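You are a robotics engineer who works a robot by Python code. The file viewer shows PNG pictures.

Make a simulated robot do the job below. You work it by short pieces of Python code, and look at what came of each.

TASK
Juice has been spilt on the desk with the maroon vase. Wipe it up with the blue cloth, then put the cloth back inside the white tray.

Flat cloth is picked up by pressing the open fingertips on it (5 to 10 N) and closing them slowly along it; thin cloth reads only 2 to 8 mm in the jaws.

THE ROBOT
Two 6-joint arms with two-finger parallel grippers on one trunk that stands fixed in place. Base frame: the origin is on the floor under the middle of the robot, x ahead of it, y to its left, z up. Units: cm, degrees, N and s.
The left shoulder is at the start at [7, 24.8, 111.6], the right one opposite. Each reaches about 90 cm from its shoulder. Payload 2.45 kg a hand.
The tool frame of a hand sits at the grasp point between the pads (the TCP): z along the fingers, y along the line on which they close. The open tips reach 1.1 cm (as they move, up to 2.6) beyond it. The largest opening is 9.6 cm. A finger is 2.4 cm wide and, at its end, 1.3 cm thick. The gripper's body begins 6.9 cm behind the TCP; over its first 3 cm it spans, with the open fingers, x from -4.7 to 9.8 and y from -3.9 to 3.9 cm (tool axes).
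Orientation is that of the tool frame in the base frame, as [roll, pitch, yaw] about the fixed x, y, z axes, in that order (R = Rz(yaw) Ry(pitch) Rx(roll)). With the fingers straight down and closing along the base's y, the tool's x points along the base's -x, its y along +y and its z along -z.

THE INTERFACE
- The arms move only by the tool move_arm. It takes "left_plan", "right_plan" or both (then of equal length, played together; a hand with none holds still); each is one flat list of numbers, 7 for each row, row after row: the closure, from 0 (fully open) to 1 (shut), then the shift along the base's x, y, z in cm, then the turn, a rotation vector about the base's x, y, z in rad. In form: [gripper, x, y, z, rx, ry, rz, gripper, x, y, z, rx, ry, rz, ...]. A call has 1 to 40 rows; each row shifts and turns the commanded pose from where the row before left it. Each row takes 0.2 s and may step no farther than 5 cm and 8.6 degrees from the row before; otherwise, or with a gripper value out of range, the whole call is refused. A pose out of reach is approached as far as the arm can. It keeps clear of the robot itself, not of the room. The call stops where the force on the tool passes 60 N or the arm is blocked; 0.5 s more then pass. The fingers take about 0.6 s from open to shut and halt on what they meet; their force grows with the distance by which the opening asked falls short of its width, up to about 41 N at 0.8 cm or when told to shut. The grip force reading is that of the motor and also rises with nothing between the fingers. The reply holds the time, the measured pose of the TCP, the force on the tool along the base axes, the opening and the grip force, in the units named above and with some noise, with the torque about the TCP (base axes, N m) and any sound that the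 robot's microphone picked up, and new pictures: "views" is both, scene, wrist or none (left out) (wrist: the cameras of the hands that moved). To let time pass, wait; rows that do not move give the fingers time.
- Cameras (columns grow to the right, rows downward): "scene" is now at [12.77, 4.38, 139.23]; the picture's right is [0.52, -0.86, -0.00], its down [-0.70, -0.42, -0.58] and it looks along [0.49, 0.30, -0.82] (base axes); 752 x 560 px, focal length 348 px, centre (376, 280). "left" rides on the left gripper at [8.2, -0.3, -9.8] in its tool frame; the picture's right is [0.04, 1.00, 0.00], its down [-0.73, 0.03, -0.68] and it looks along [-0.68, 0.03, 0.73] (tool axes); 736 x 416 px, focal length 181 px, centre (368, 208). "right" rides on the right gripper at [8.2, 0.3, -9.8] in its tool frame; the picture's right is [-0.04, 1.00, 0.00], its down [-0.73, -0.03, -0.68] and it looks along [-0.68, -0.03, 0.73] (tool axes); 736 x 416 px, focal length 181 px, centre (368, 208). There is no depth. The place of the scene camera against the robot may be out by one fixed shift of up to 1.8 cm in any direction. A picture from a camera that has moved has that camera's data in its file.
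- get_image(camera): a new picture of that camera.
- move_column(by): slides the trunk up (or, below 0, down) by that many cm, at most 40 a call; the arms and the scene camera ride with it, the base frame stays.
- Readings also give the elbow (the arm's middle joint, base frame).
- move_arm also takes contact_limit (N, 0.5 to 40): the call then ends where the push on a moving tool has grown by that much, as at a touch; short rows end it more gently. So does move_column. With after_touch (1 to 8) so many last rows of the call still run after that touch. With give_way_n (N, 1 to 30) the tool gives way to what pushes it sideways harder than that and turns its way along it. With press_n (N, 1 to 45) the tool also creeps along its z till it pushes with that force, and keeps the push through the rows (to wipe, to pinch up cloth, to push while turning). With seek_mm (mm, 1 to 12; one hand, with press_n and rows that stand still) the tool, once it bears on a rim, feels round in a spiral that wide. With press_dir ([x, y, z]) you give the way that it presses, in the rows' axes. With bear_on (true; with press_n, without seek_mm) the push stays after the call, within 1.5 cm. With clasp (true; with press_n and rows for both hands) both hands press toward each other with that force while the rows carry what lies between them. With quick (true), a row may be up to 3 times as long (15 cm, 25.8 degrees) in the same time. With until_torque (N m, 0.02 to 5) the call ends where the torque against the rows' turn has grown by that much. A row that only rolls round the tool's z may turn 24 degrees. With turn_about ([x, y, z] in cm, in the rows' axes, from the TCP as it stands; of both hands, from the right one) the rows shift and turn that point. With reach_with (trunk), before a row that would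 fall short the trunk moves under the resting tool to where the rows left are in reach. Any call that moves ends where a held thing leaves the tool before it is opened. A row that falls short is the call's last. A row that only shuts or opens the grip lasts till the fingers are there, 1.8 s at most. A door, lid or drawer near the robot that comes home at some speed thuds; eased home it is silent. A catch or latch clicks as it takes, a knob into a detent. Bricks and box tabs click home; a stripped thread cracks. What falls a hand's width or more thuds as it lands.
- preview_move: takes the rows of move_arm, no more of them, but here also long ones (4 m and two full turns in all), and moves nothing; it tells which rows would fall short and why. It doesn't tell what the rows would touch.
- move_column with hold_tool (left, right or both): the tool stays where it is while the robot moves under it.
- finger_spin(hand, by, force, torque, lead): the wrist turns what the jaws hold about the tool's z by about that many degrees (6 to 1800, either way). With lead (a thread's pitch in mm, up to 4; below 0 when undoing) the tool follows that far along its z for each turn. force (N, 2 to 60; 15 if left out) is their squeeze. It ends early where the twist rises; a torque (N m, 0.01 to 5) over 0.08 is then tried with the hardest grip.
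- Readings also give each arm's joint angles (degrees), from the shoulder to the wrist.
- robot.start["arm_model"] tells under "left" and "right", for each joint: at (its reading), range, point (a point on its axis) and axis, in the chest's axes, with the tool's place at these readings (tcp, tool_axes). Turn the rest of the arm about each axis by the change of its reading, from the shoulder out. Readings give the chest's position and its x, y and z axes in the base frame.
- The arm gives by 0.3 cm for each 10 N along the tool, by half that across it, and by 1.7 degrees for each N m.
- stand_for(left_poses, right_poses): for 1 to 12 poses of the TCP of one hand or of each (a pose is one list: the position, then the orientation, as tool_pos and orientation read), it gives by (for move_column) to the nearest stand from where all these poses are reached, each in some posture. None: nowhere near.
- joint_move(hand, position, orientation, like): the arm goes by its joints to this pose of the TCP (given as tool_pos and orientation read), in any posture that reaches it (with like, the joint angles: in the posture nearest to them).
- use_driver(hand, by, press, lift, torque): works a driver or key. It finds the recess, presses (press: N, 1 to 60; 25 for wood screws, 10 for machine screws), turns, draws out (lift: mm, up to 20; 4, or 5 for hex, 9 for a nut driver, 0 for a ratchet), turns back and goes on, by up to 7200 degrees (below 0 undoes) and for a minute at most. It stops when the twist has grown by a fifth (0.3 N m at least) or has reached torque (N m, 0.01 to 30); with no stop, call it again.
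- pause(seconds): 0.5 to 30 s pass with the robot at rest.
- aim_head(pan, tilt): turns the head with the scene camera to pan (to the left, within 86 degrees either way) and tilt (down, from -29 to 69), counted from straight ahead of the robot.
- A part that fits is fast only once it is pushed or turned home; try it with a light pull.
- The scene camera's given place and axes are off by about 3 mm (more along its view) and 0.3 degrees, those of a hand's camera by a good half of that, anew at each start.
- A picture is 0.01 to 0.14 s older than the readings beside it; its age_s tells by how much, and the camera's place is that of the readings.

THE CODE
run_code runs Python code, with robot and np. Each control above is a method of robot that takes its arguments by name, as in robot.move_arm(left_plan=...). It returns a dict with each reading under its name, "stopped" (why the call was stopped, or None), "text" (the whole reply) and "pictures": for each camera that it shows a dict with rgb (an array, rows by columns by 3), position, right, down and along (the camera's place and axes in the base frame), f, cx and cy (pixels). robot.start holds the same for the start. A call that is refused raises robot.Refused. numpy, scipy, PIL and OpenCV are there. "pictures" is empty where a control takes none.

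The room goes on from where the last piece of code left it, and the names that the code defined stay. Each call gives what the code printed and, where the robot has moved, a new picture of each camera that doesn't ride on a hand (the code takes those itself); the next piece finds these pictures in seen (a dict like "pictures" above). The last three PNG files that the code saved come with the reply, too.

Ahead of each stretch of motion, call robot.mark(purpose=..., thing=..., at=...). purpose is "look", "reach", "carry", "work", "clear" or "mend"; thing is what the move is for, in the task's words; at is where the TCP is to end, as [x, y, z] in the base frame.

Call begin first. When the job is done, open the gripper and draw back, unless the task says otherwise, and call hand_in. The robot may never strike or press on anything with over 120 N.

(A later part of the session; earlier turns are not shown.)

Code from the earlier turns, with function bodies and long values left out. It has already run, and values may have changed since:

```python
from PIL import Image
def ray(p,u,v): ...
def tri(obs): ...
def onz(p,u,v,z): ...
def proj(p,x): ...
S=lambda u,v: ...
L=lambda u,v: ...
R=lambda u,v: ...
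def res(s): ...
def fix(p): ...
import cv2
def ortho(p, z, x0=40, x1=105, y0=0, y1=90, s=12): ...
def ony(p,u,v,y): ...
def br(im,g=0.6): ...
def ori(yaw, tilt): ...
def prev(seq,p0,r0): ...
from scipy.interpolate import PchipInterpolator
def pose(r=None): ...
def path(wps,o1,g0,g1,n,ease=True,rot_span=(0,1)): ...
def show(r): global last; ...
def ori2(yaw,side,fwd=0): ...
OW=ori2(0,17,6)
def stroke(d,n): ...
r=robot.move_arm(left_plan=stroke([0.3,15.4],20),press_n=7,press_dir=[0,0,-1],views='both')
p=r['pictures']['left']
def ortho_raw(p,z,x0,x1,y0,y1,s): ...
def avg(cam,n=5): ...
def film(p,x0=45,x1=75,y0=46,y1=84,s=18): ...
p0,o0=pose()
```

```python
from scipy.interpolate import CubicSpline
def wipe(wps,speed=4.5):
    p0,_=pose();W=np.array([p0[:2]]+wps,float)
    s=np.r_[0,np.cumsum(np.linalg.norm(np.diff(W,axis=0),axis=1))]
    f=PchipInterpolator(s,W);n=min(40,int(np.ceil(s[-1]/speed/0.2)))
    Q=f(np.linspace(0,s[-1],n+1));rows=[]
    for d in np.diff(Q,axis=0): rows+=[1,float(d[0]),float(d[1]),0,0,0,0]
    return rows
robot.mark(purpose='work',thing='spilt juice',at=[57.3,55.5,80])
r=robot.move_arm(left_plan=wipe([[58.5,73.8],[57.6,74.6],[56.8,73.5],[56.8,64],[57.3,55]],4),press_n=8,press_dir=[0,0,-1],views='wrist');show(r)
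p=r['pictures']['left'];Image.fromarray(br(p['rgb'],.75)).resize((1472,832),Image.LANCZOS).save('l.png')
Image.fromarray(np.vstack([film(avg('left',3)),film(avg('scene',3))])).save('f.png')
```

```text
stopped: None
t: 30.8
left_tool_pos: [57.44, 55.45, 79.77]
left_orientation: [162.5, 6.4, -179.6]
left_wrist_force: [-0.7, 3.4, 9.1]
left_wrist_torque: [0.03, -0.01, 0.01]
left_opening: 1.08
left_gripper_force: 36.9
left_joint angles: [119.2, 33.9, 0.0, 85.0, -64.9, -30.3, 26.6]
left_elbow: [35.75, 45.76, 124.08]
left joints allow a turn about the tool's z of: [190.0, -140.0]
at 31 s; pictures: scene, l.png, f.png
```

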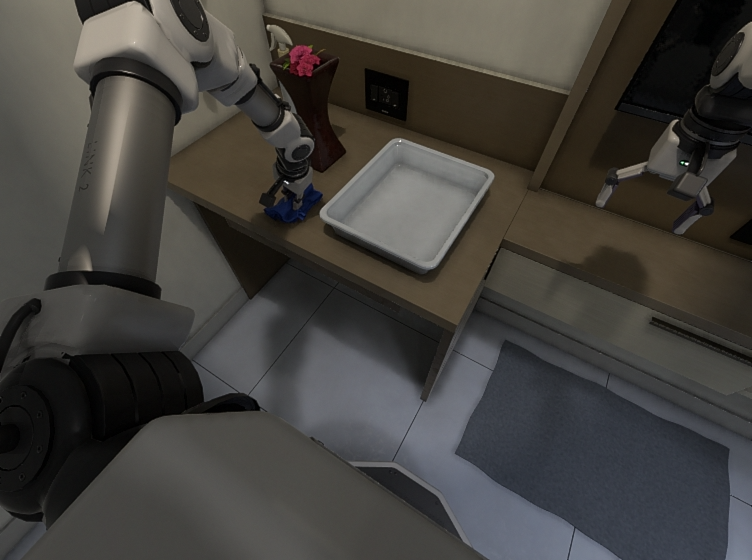

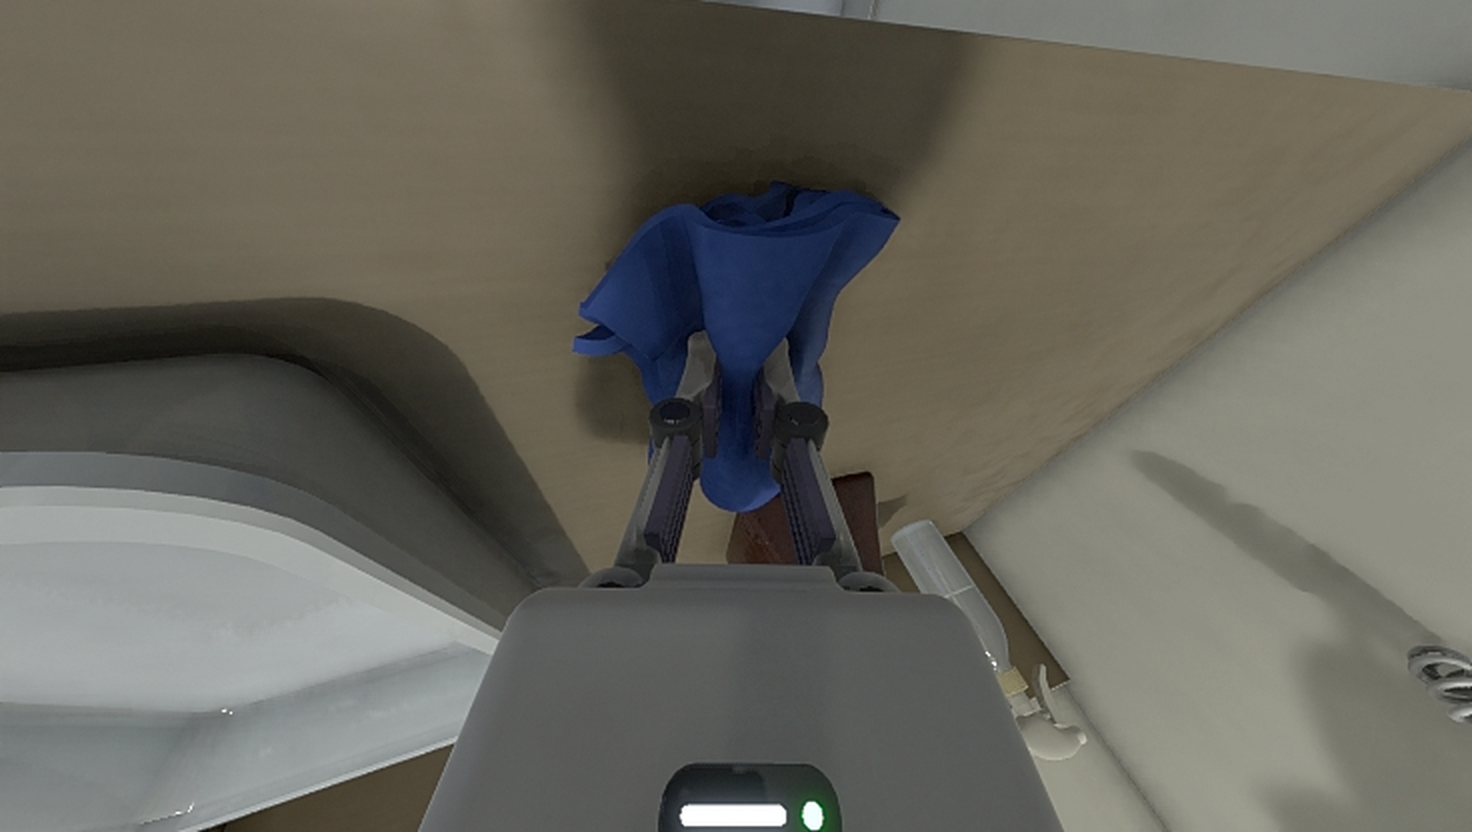

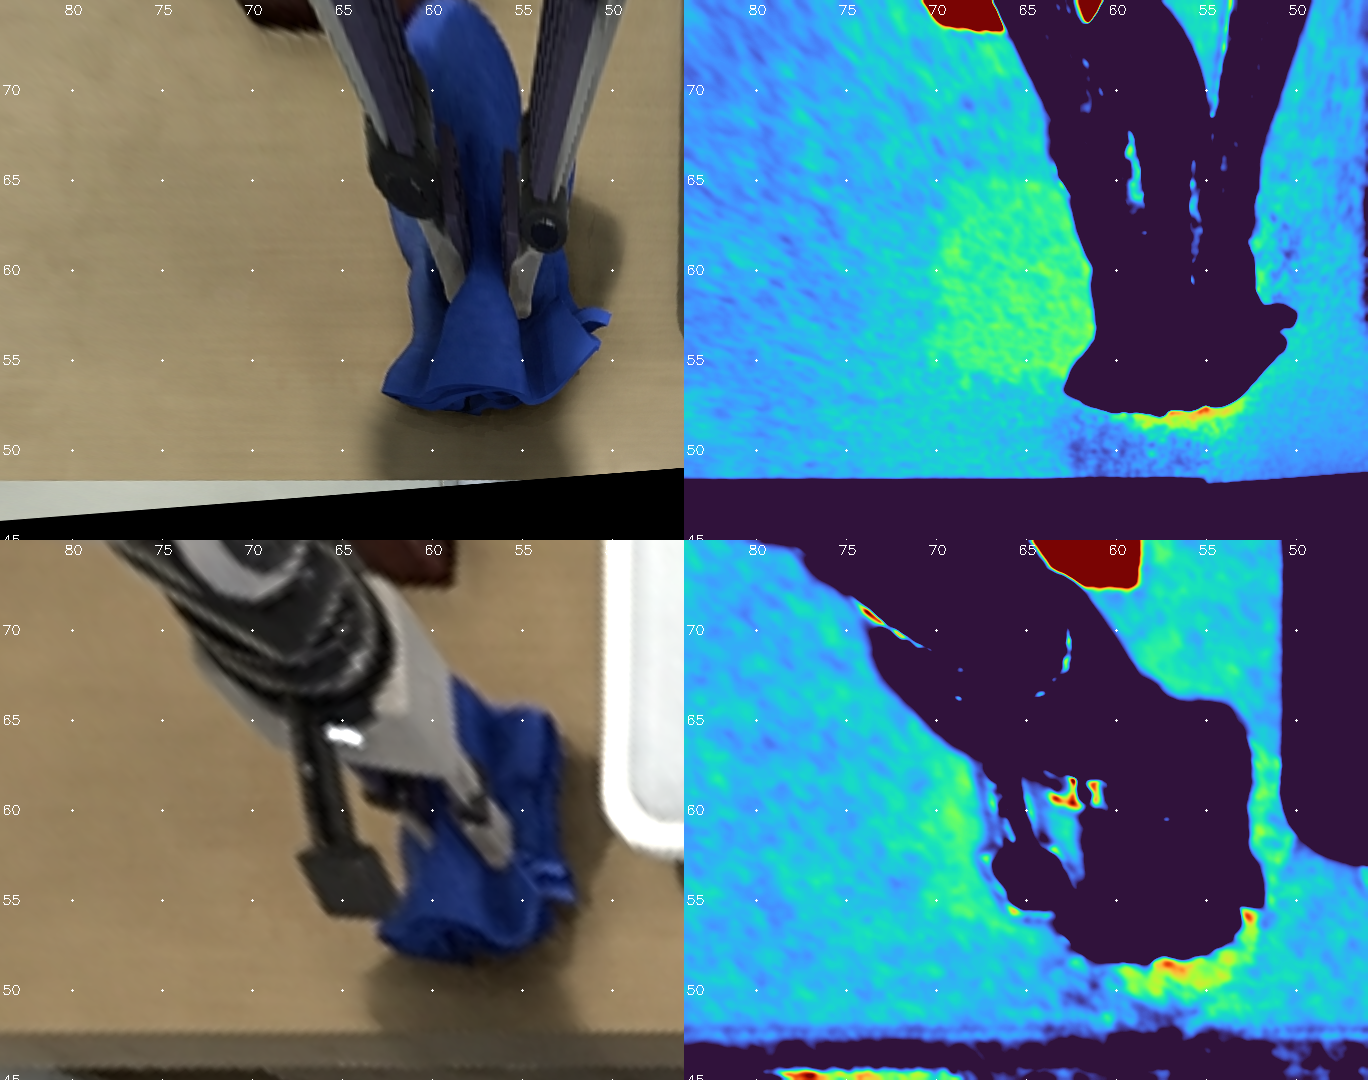

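```python
robot.mark(purpose='work',thing='spilt juice',at=[60.3,74.5,80])
r=robot.move_arm(left_plan=wipe([[58.8,55.0],[60.1,56.5],[60.3,64],[60.3,75]],4),press_n=9,press_dir=[0,0,-1],views='wrist');show(r)
p=r['pictures']['left'];Image.fromarray(br(p['rgb'],.75)).resize((1472,832),Image.LANCZOS).save('l.png')
Image.fromarray(np.vstack([film(avg('left',4)),film(avg('scene',4))])).save('f.png')
```

```text
stopped: None
t: 36.8
left_tool_pos: [60.4, 74.73, 79.7]
left_orientation: [163.0, 6.3, -179.5]
left_wrist_force: [0.4, -5.4, 9.3]
left_wrist_torque: [-0.32, 0.01, -0.03]
left_opening: 1.08
left_gripper_force: 37.4
left_joint angles: [93.5, 41.2, 0.0, 28.2, -14.4, -49.3, -32.1]
left_elbow: [35.13, 49.6, 110.06]
left joints allow a turn about the tool's z of: [140.0, -200.0]
at 37 s; pictures: scene, l.png, f.png
```

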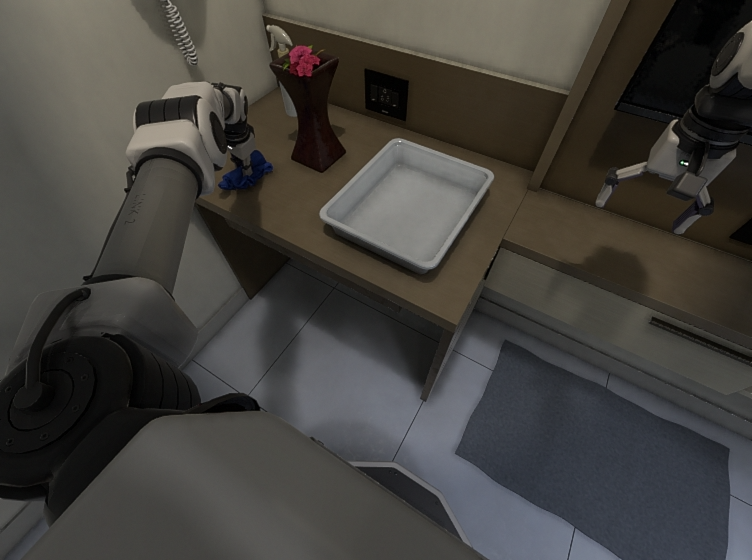

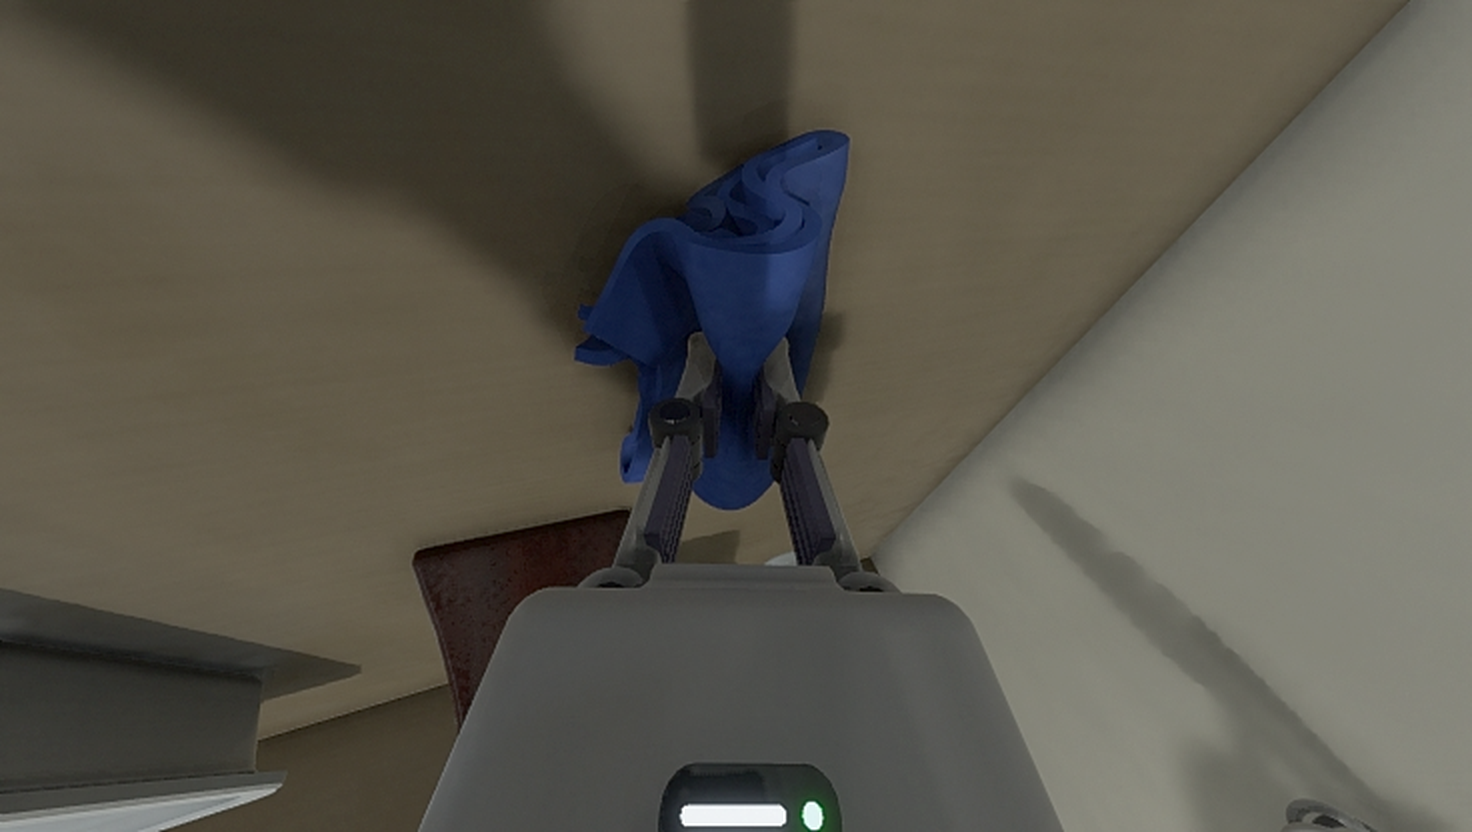

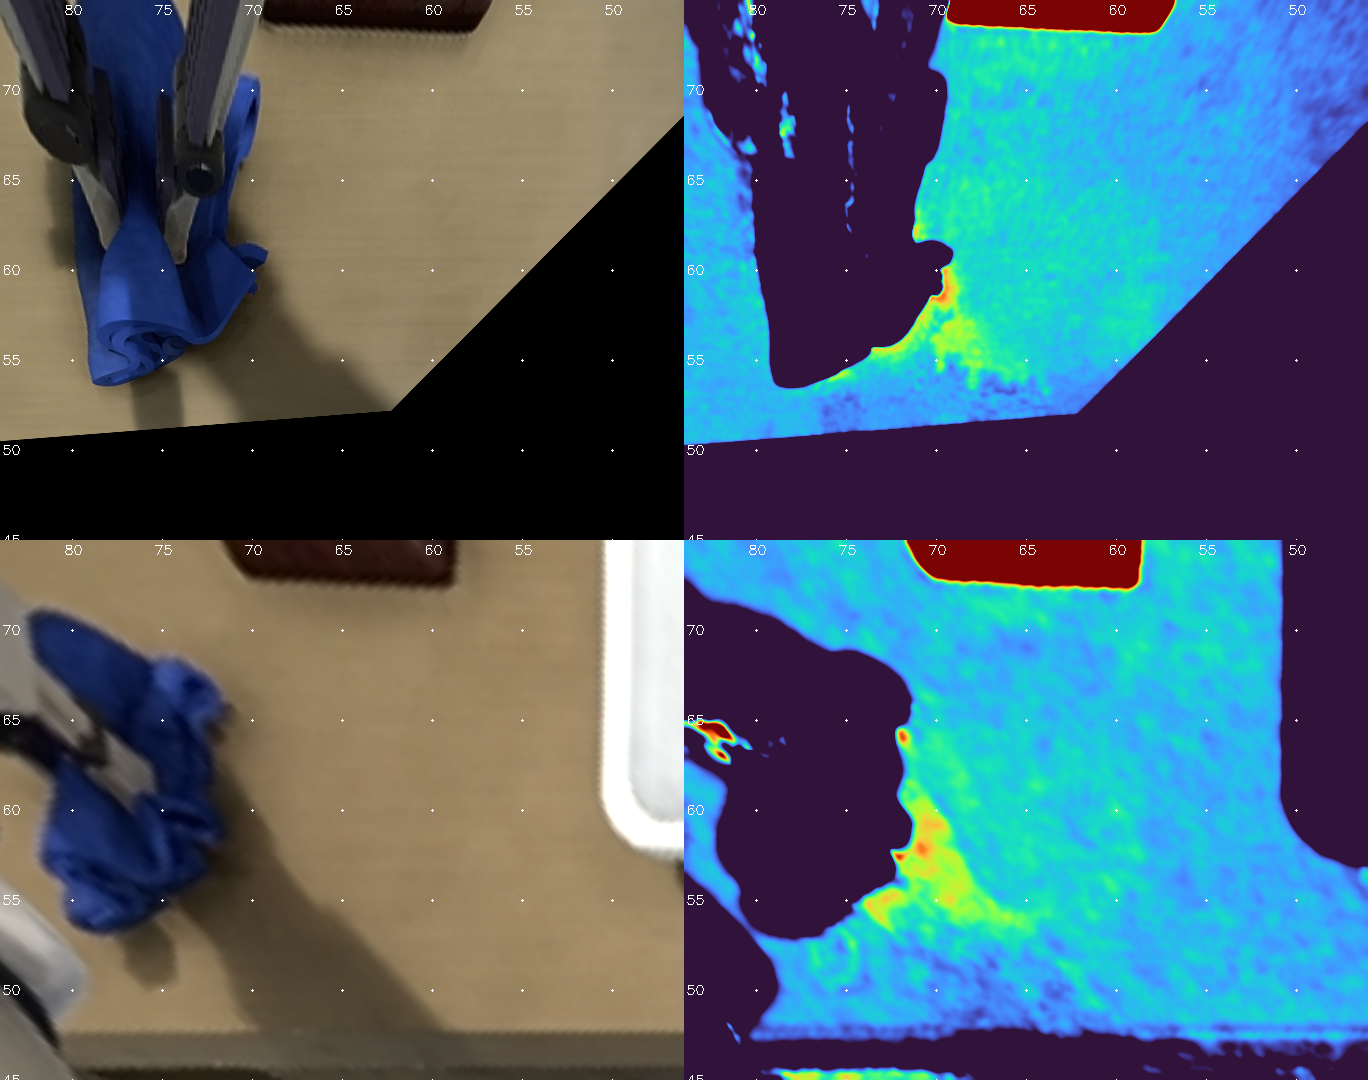

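```python
robot.mark(purpose='work',thing='spilt juice',at=[57.5,55.5,80])
r=robot.move_arm(left_plan=wipe([[58.6,74.6],[57.0,72.5],[56.8,65],[57.8,55]],3.6),press_n=9,press_dir=[0,0,-1],views='wrist');show(r)
p=r['pictures']['left'];Image.fromarray(br(p['rgb'],.75)).resize((1472,832),Image.LANCZOS).save('l.png')
Image.fromarray(np.vstack([film(avg('left',4)),film(avg('scene',4))])).save('f.png')
```

```text
stopped: None
t: 43.5
left_tool_pos: [57.6, 55.24, 79.67]
left_orientation: [162.4, 6.2, -179.7]
left_wrist_force: [-0.6, 4.1, 8.9]
left_wrist_torque: [0.01, 0.08, -0.01]
left_opening: 1.08
left_gripper_force: 36.6
left_joint angles: [118.9, 33.4, 0.0, 84.7, -64.4, -30.3, 26.5]
left_elbow: [35.95, 45.34, 123.95]
left joints allow a turn about the tool's z of: [190.0, -140.0]
at 44 s; pictures: scene, l.png, f.png
```

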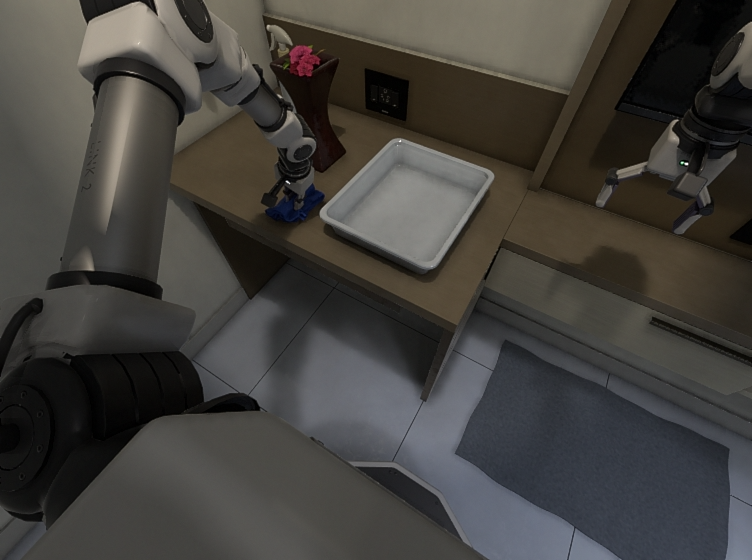

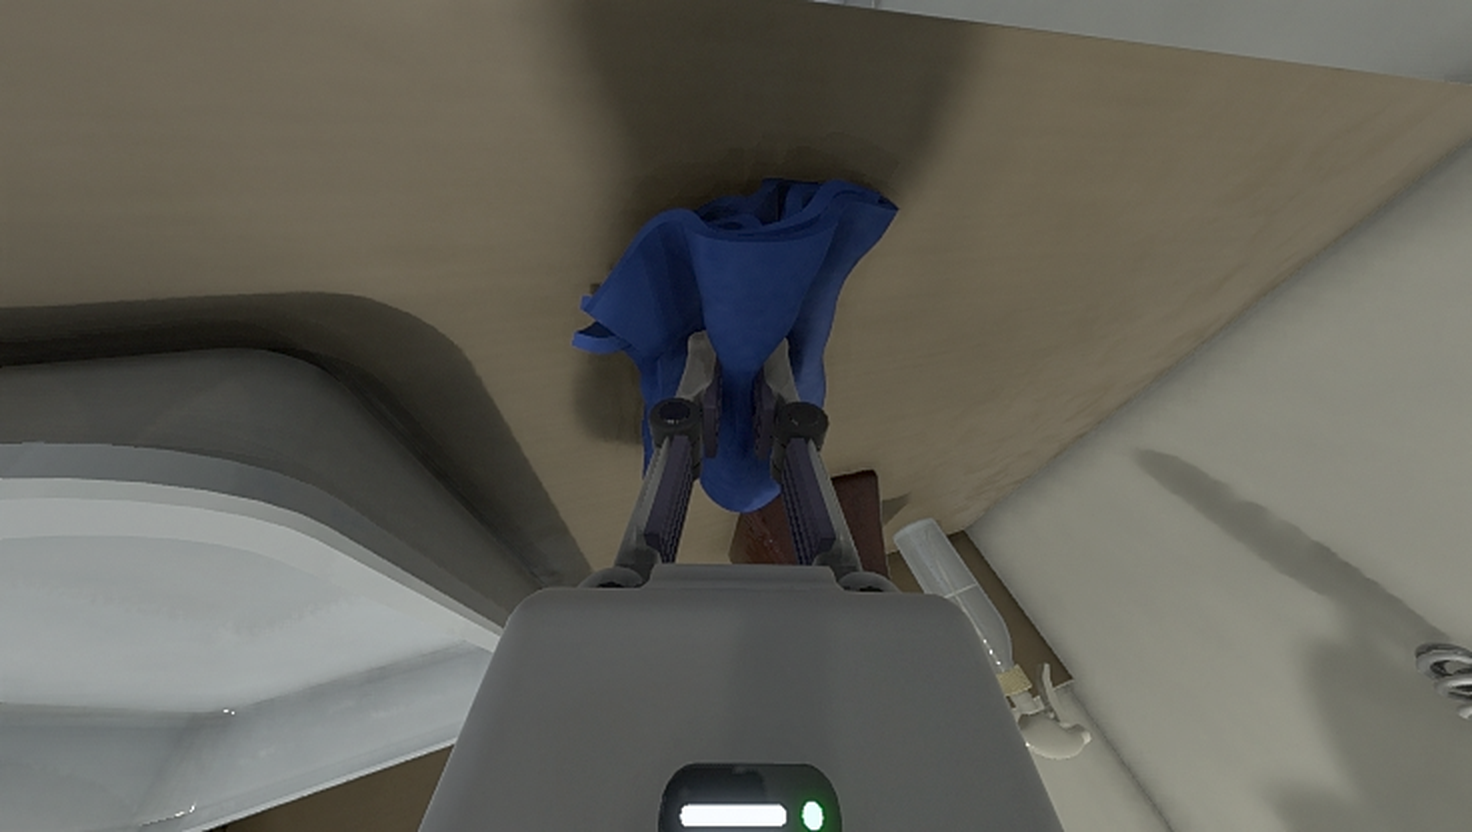

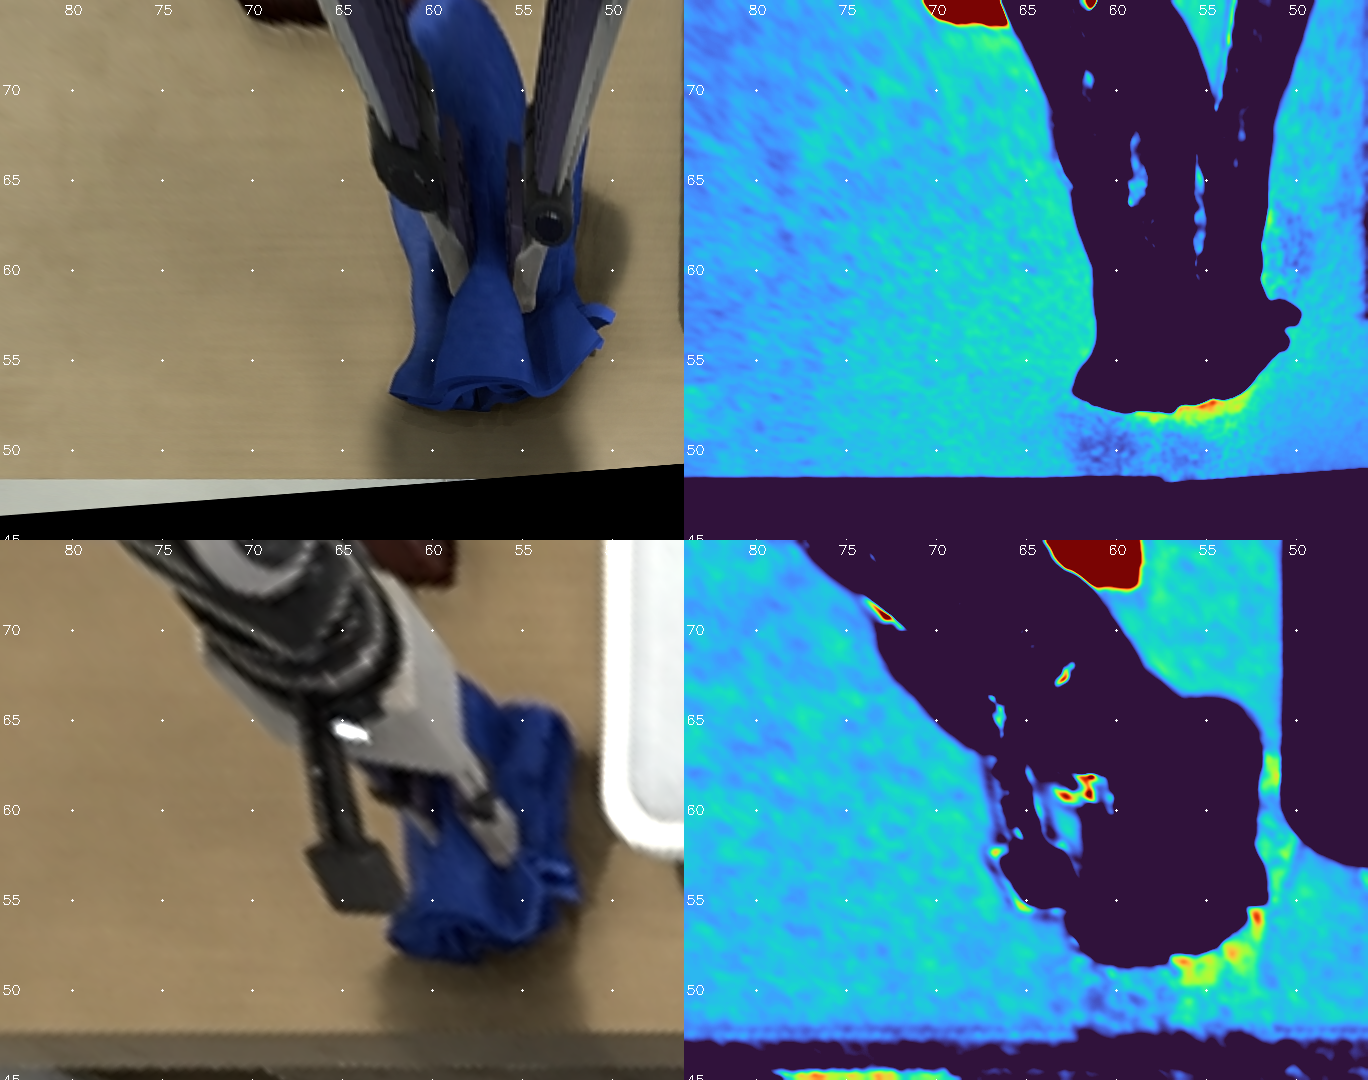

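```python
robot.mark(purpose='carry',thing='blue cloth',at=[68.5,31,80.5])
r=robot.move_arm(left_plan=path([[57.8,55.2,88],[60.5,48,94],[66,36,93.5],[68.5,31,88]],ori(-2,0),1,1,17,rot_span=(0.15,0.85)),views='wrist');show(r)
p=r['pictures']['left'];Image.fromarray(br(p['rgb'],.75)).resize((1472,832),Image.LANCZOS).save('l.png')
Image.fromarray(np.vstack([film(avg('left',4)),film(avg('scene',4))])).save('f.png')
```

```text
stopped: None
t: 47.6
left_tool_pos: [68.45, 30.73, 87.68]
left_orientation: [-179.7, 0.0, 178.0]
left_wrist_force: [0.5, 0.4, 0.1]
left_wrist_torque: [0.15, 0.01, 0.03]
left_opening: 1.08
left_gripper_force: 36.9
left_joint angles: [116.8, 6.5, 0.0, 65.4, -3.4, -51.1, -5.6]
left_elbow: [41.87, 28.93, 125.62]
left joints allow a turn about the tool's z of: [160.0, -170.0]
at 48 s; pictures: scene, l.png, f.png
```

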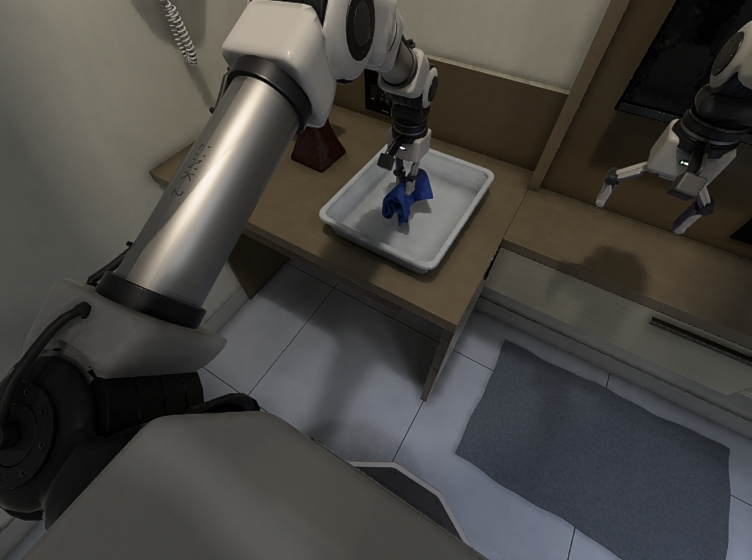

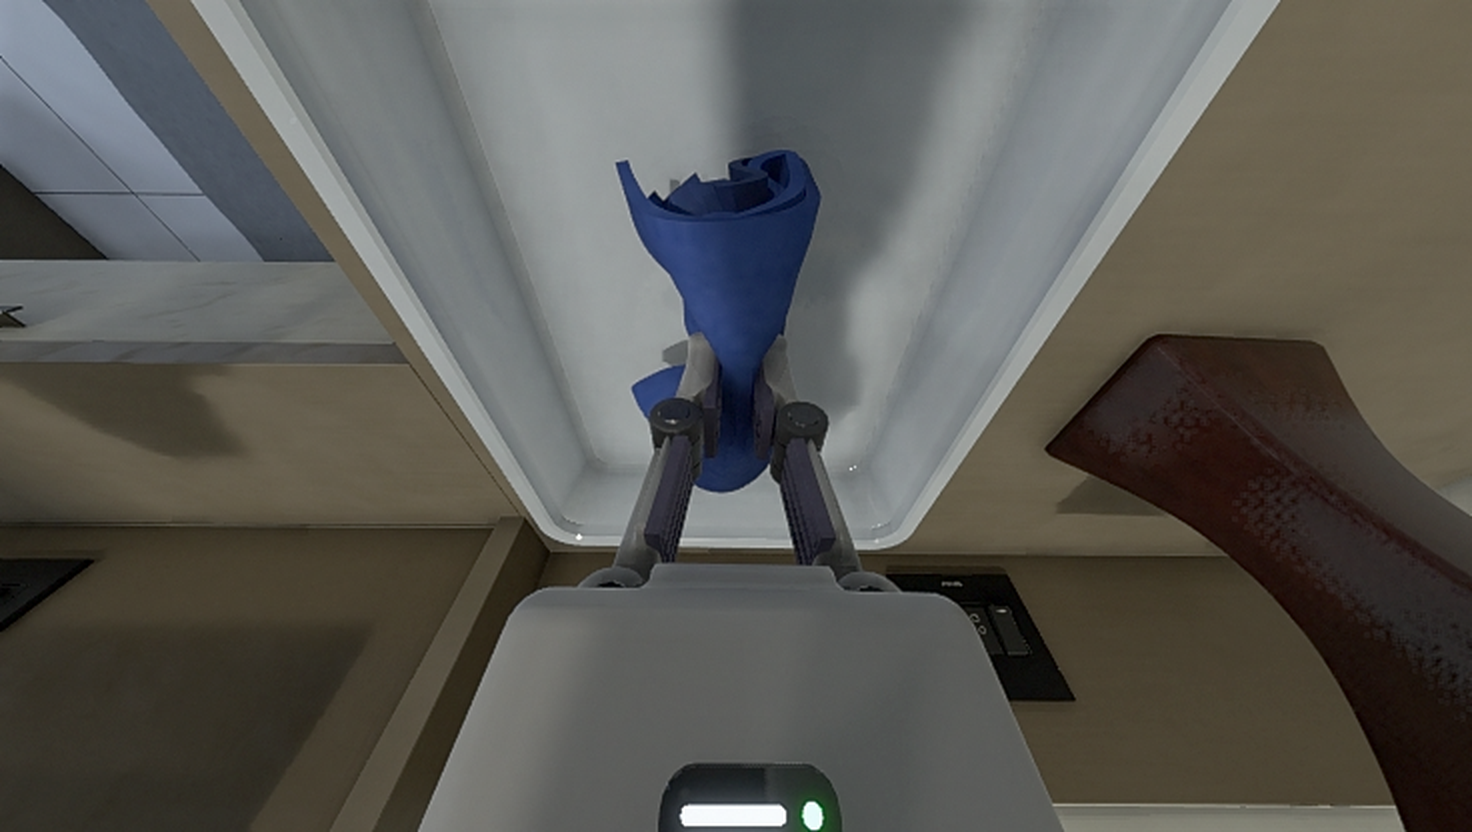

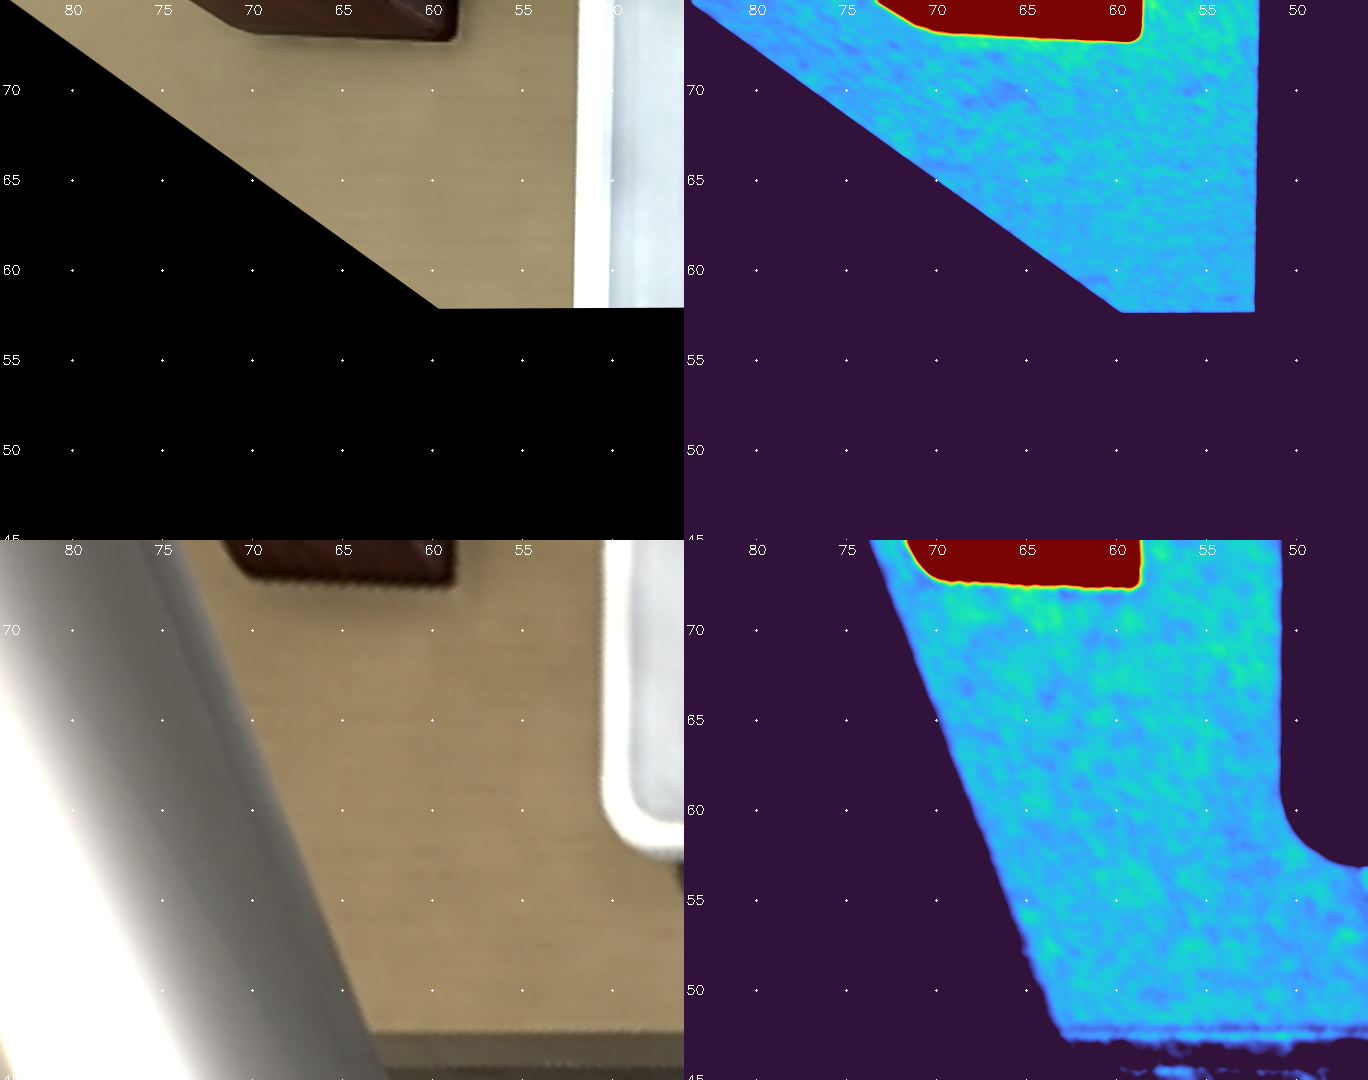

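```python
robot.mark(purpose='carry',thing='blue cloth',at=[68.5,31,80.6])
r=robot.move_arm(left_plan=path([[68.5,31,80.9]],ori(-2,0),1,1,7),views='wrist');show(r)
p=r['pictures']['left'];Image.fromarray(br(p['rgb'],.75)).resize((1472,832),Image.LANCZOS).save('l.png')
```

```text
stopped: None
t: 49.4
left_tool_pos: [68.59, 31.12, 80.93]
left_orientation: [-179.6, 0.0, 178.1]
left_wrist_force: [-0.1, 0.0, 2.5]
left_wrist_torque: [0.14, -0.01, 0.07]
left_opening: 1.08
left_gripper_force: 37.0
left_joint angles: [109.2, 6.7, 0.0, 61.9, -2.6, -47.0, -6.5]
left_elbow: [42.98, 29.4, 121.29]
left joints allow a turn about the tool's z of: [160.0, -180.0]
at 49 s; pictures: scene, l.png
```

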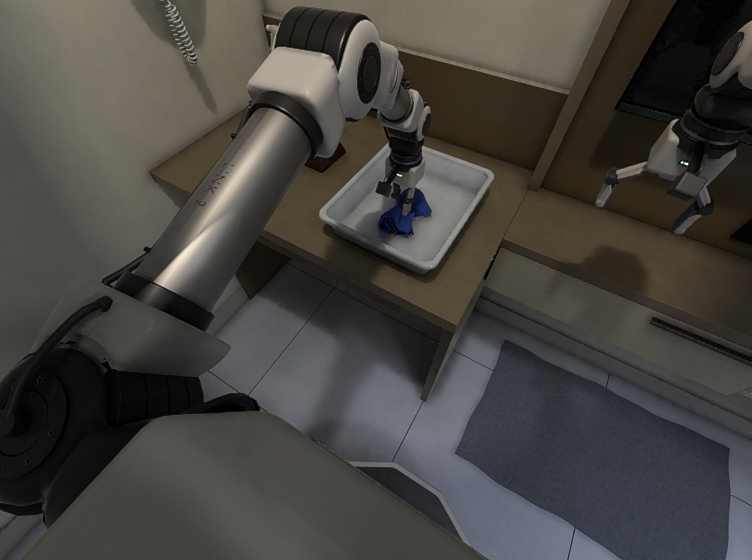

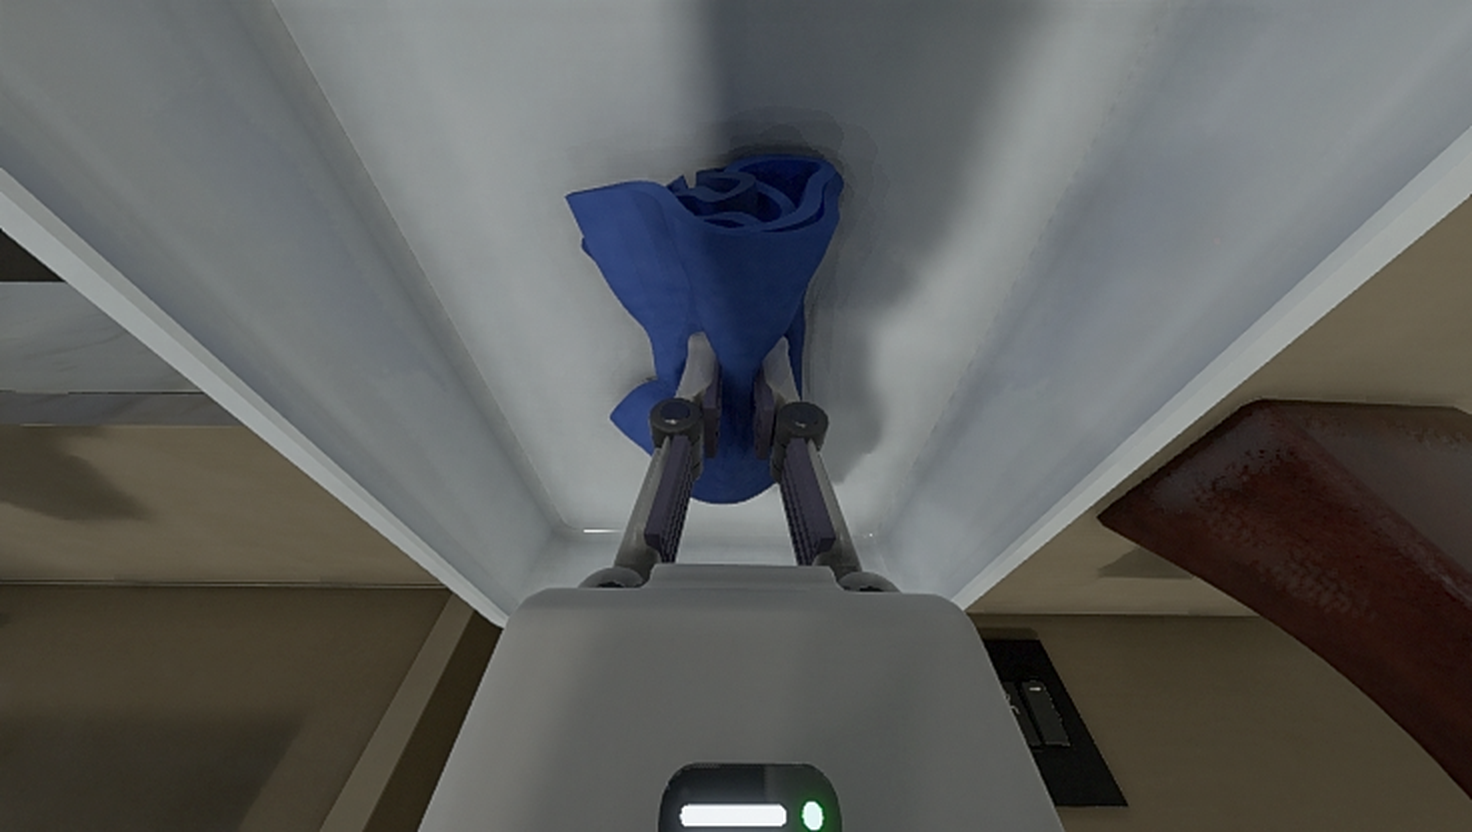

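```python
robot.mark(purpose='clear',thing='blue cloth',at=[64,30,101])
rows=[0.75,0,0,0,0,0,0, 0.5,0,0,0,0,0,0, 0.25,0,0,0,0,0,0, 0.1,0,0,0.2,0,0,0]
rows+=path([[68.4,31,89],[64,30,101]],ori(0,0),0,0,10)
r=robot.move_arm(left_plan=rows,views='wrist');show(r)
p=r['pictures']['left'];Image.fromarray(br(p['rgb'],.75)).resize((1472,832),Image.LANCZOS).save('l.png')
a=avg('scene',4)
Image.fromarray(np.vstack([film(avg('left',4)),film(a)])).save('f.png')
Image.fromarray(br(a['rgb'])).crop((200,60,560,330)).resize((1440,1080),Image.LANCZOS).save('s.png')
```

```text
stopped: None
t: 57.9
left_tool_pos: [63.81, 29.78, 101.19]
left_orientation: [179.7, -0.2, 179.8]
left_wrist_force: [0.4, 0.2, 0.7]
left_wrist_torque: [0.01, -0.01, -0.01]
left_opening: 9.58
left_gripper_force: 0.0
left_joint angles: [135.7, 5.9, 0.0, 77.7, -5.4, -57.7, -1.5]
left_elbow: [35.22, 28.59, 136.18]
left joints allow a turn about the tool's z of: [170.0, -170.0]
at 58 s; pictures: scene, l.png, f.png, s.png
```

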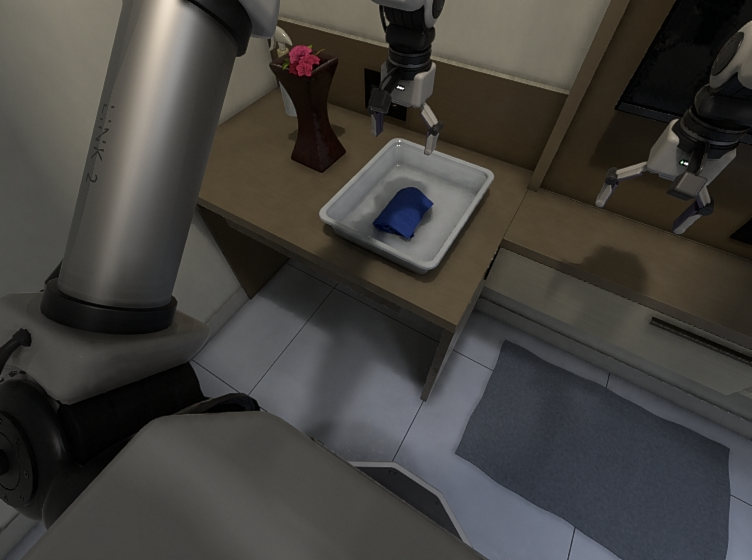

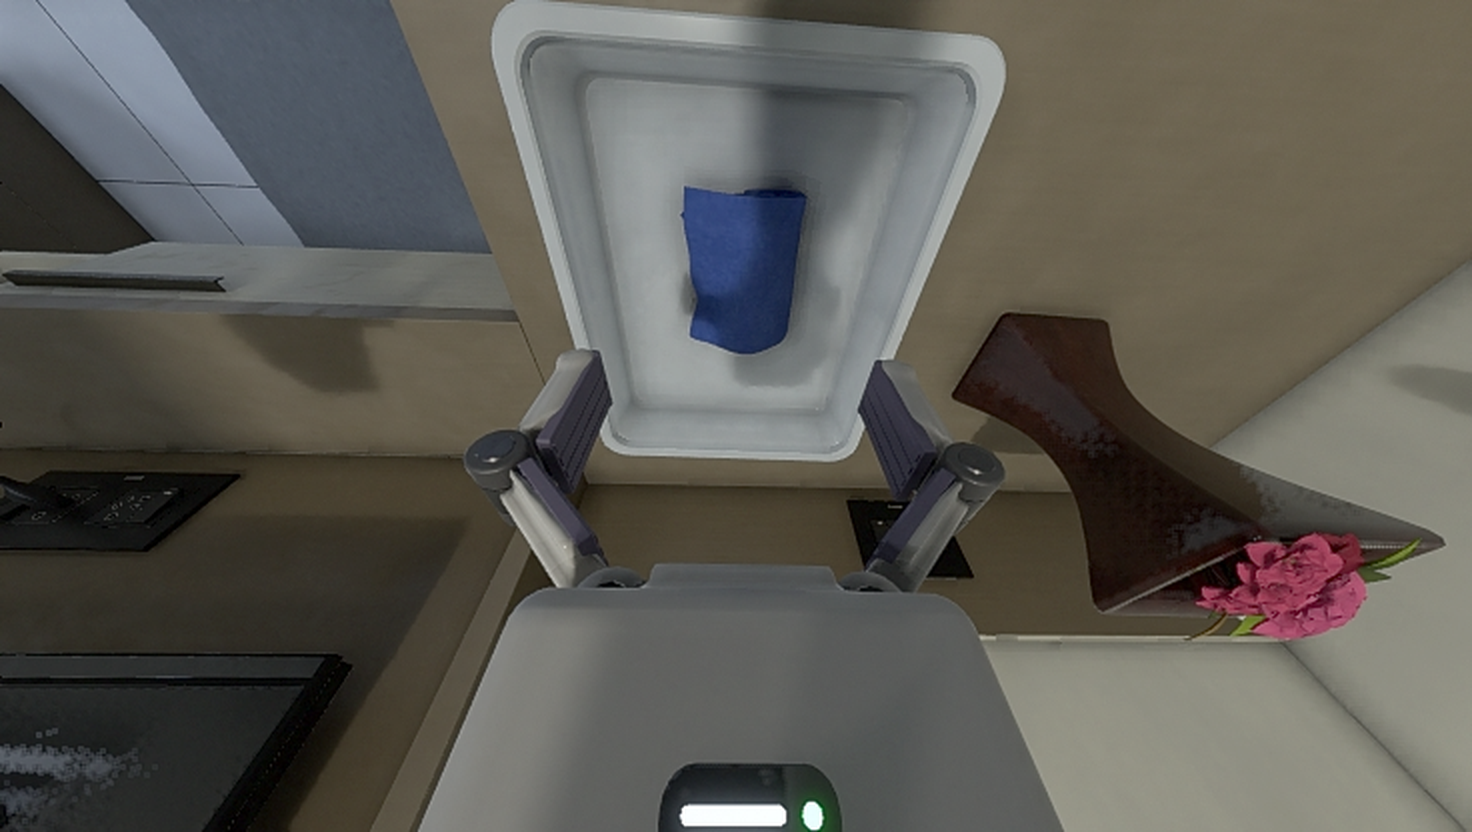

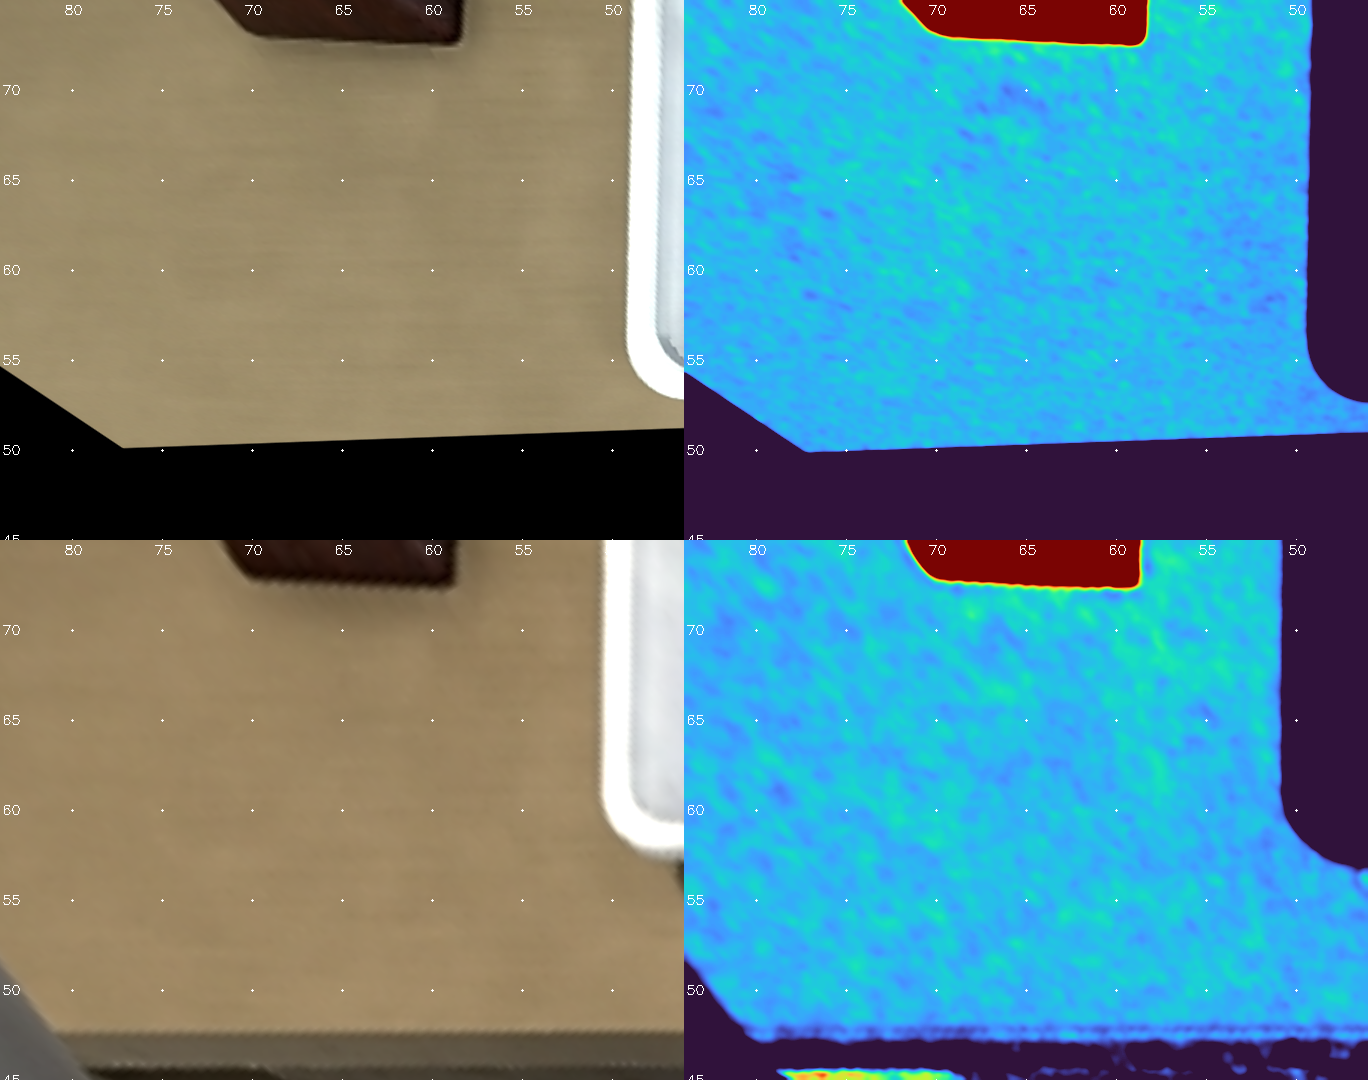

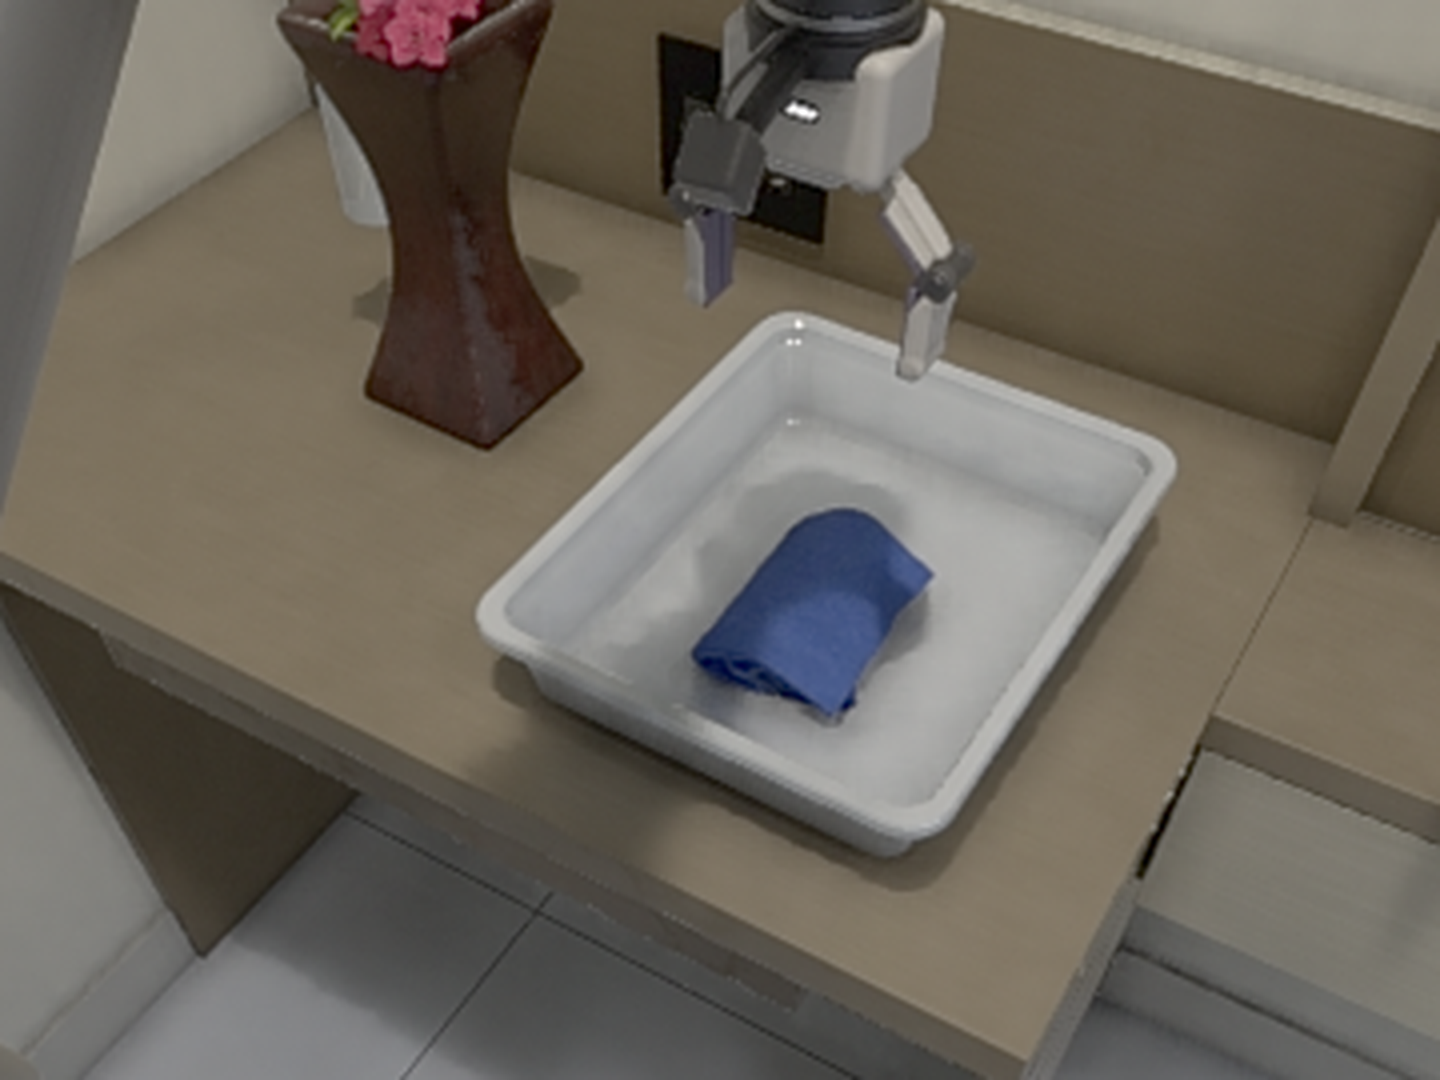

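Request:
hand_in()

```text
Handed in.
```

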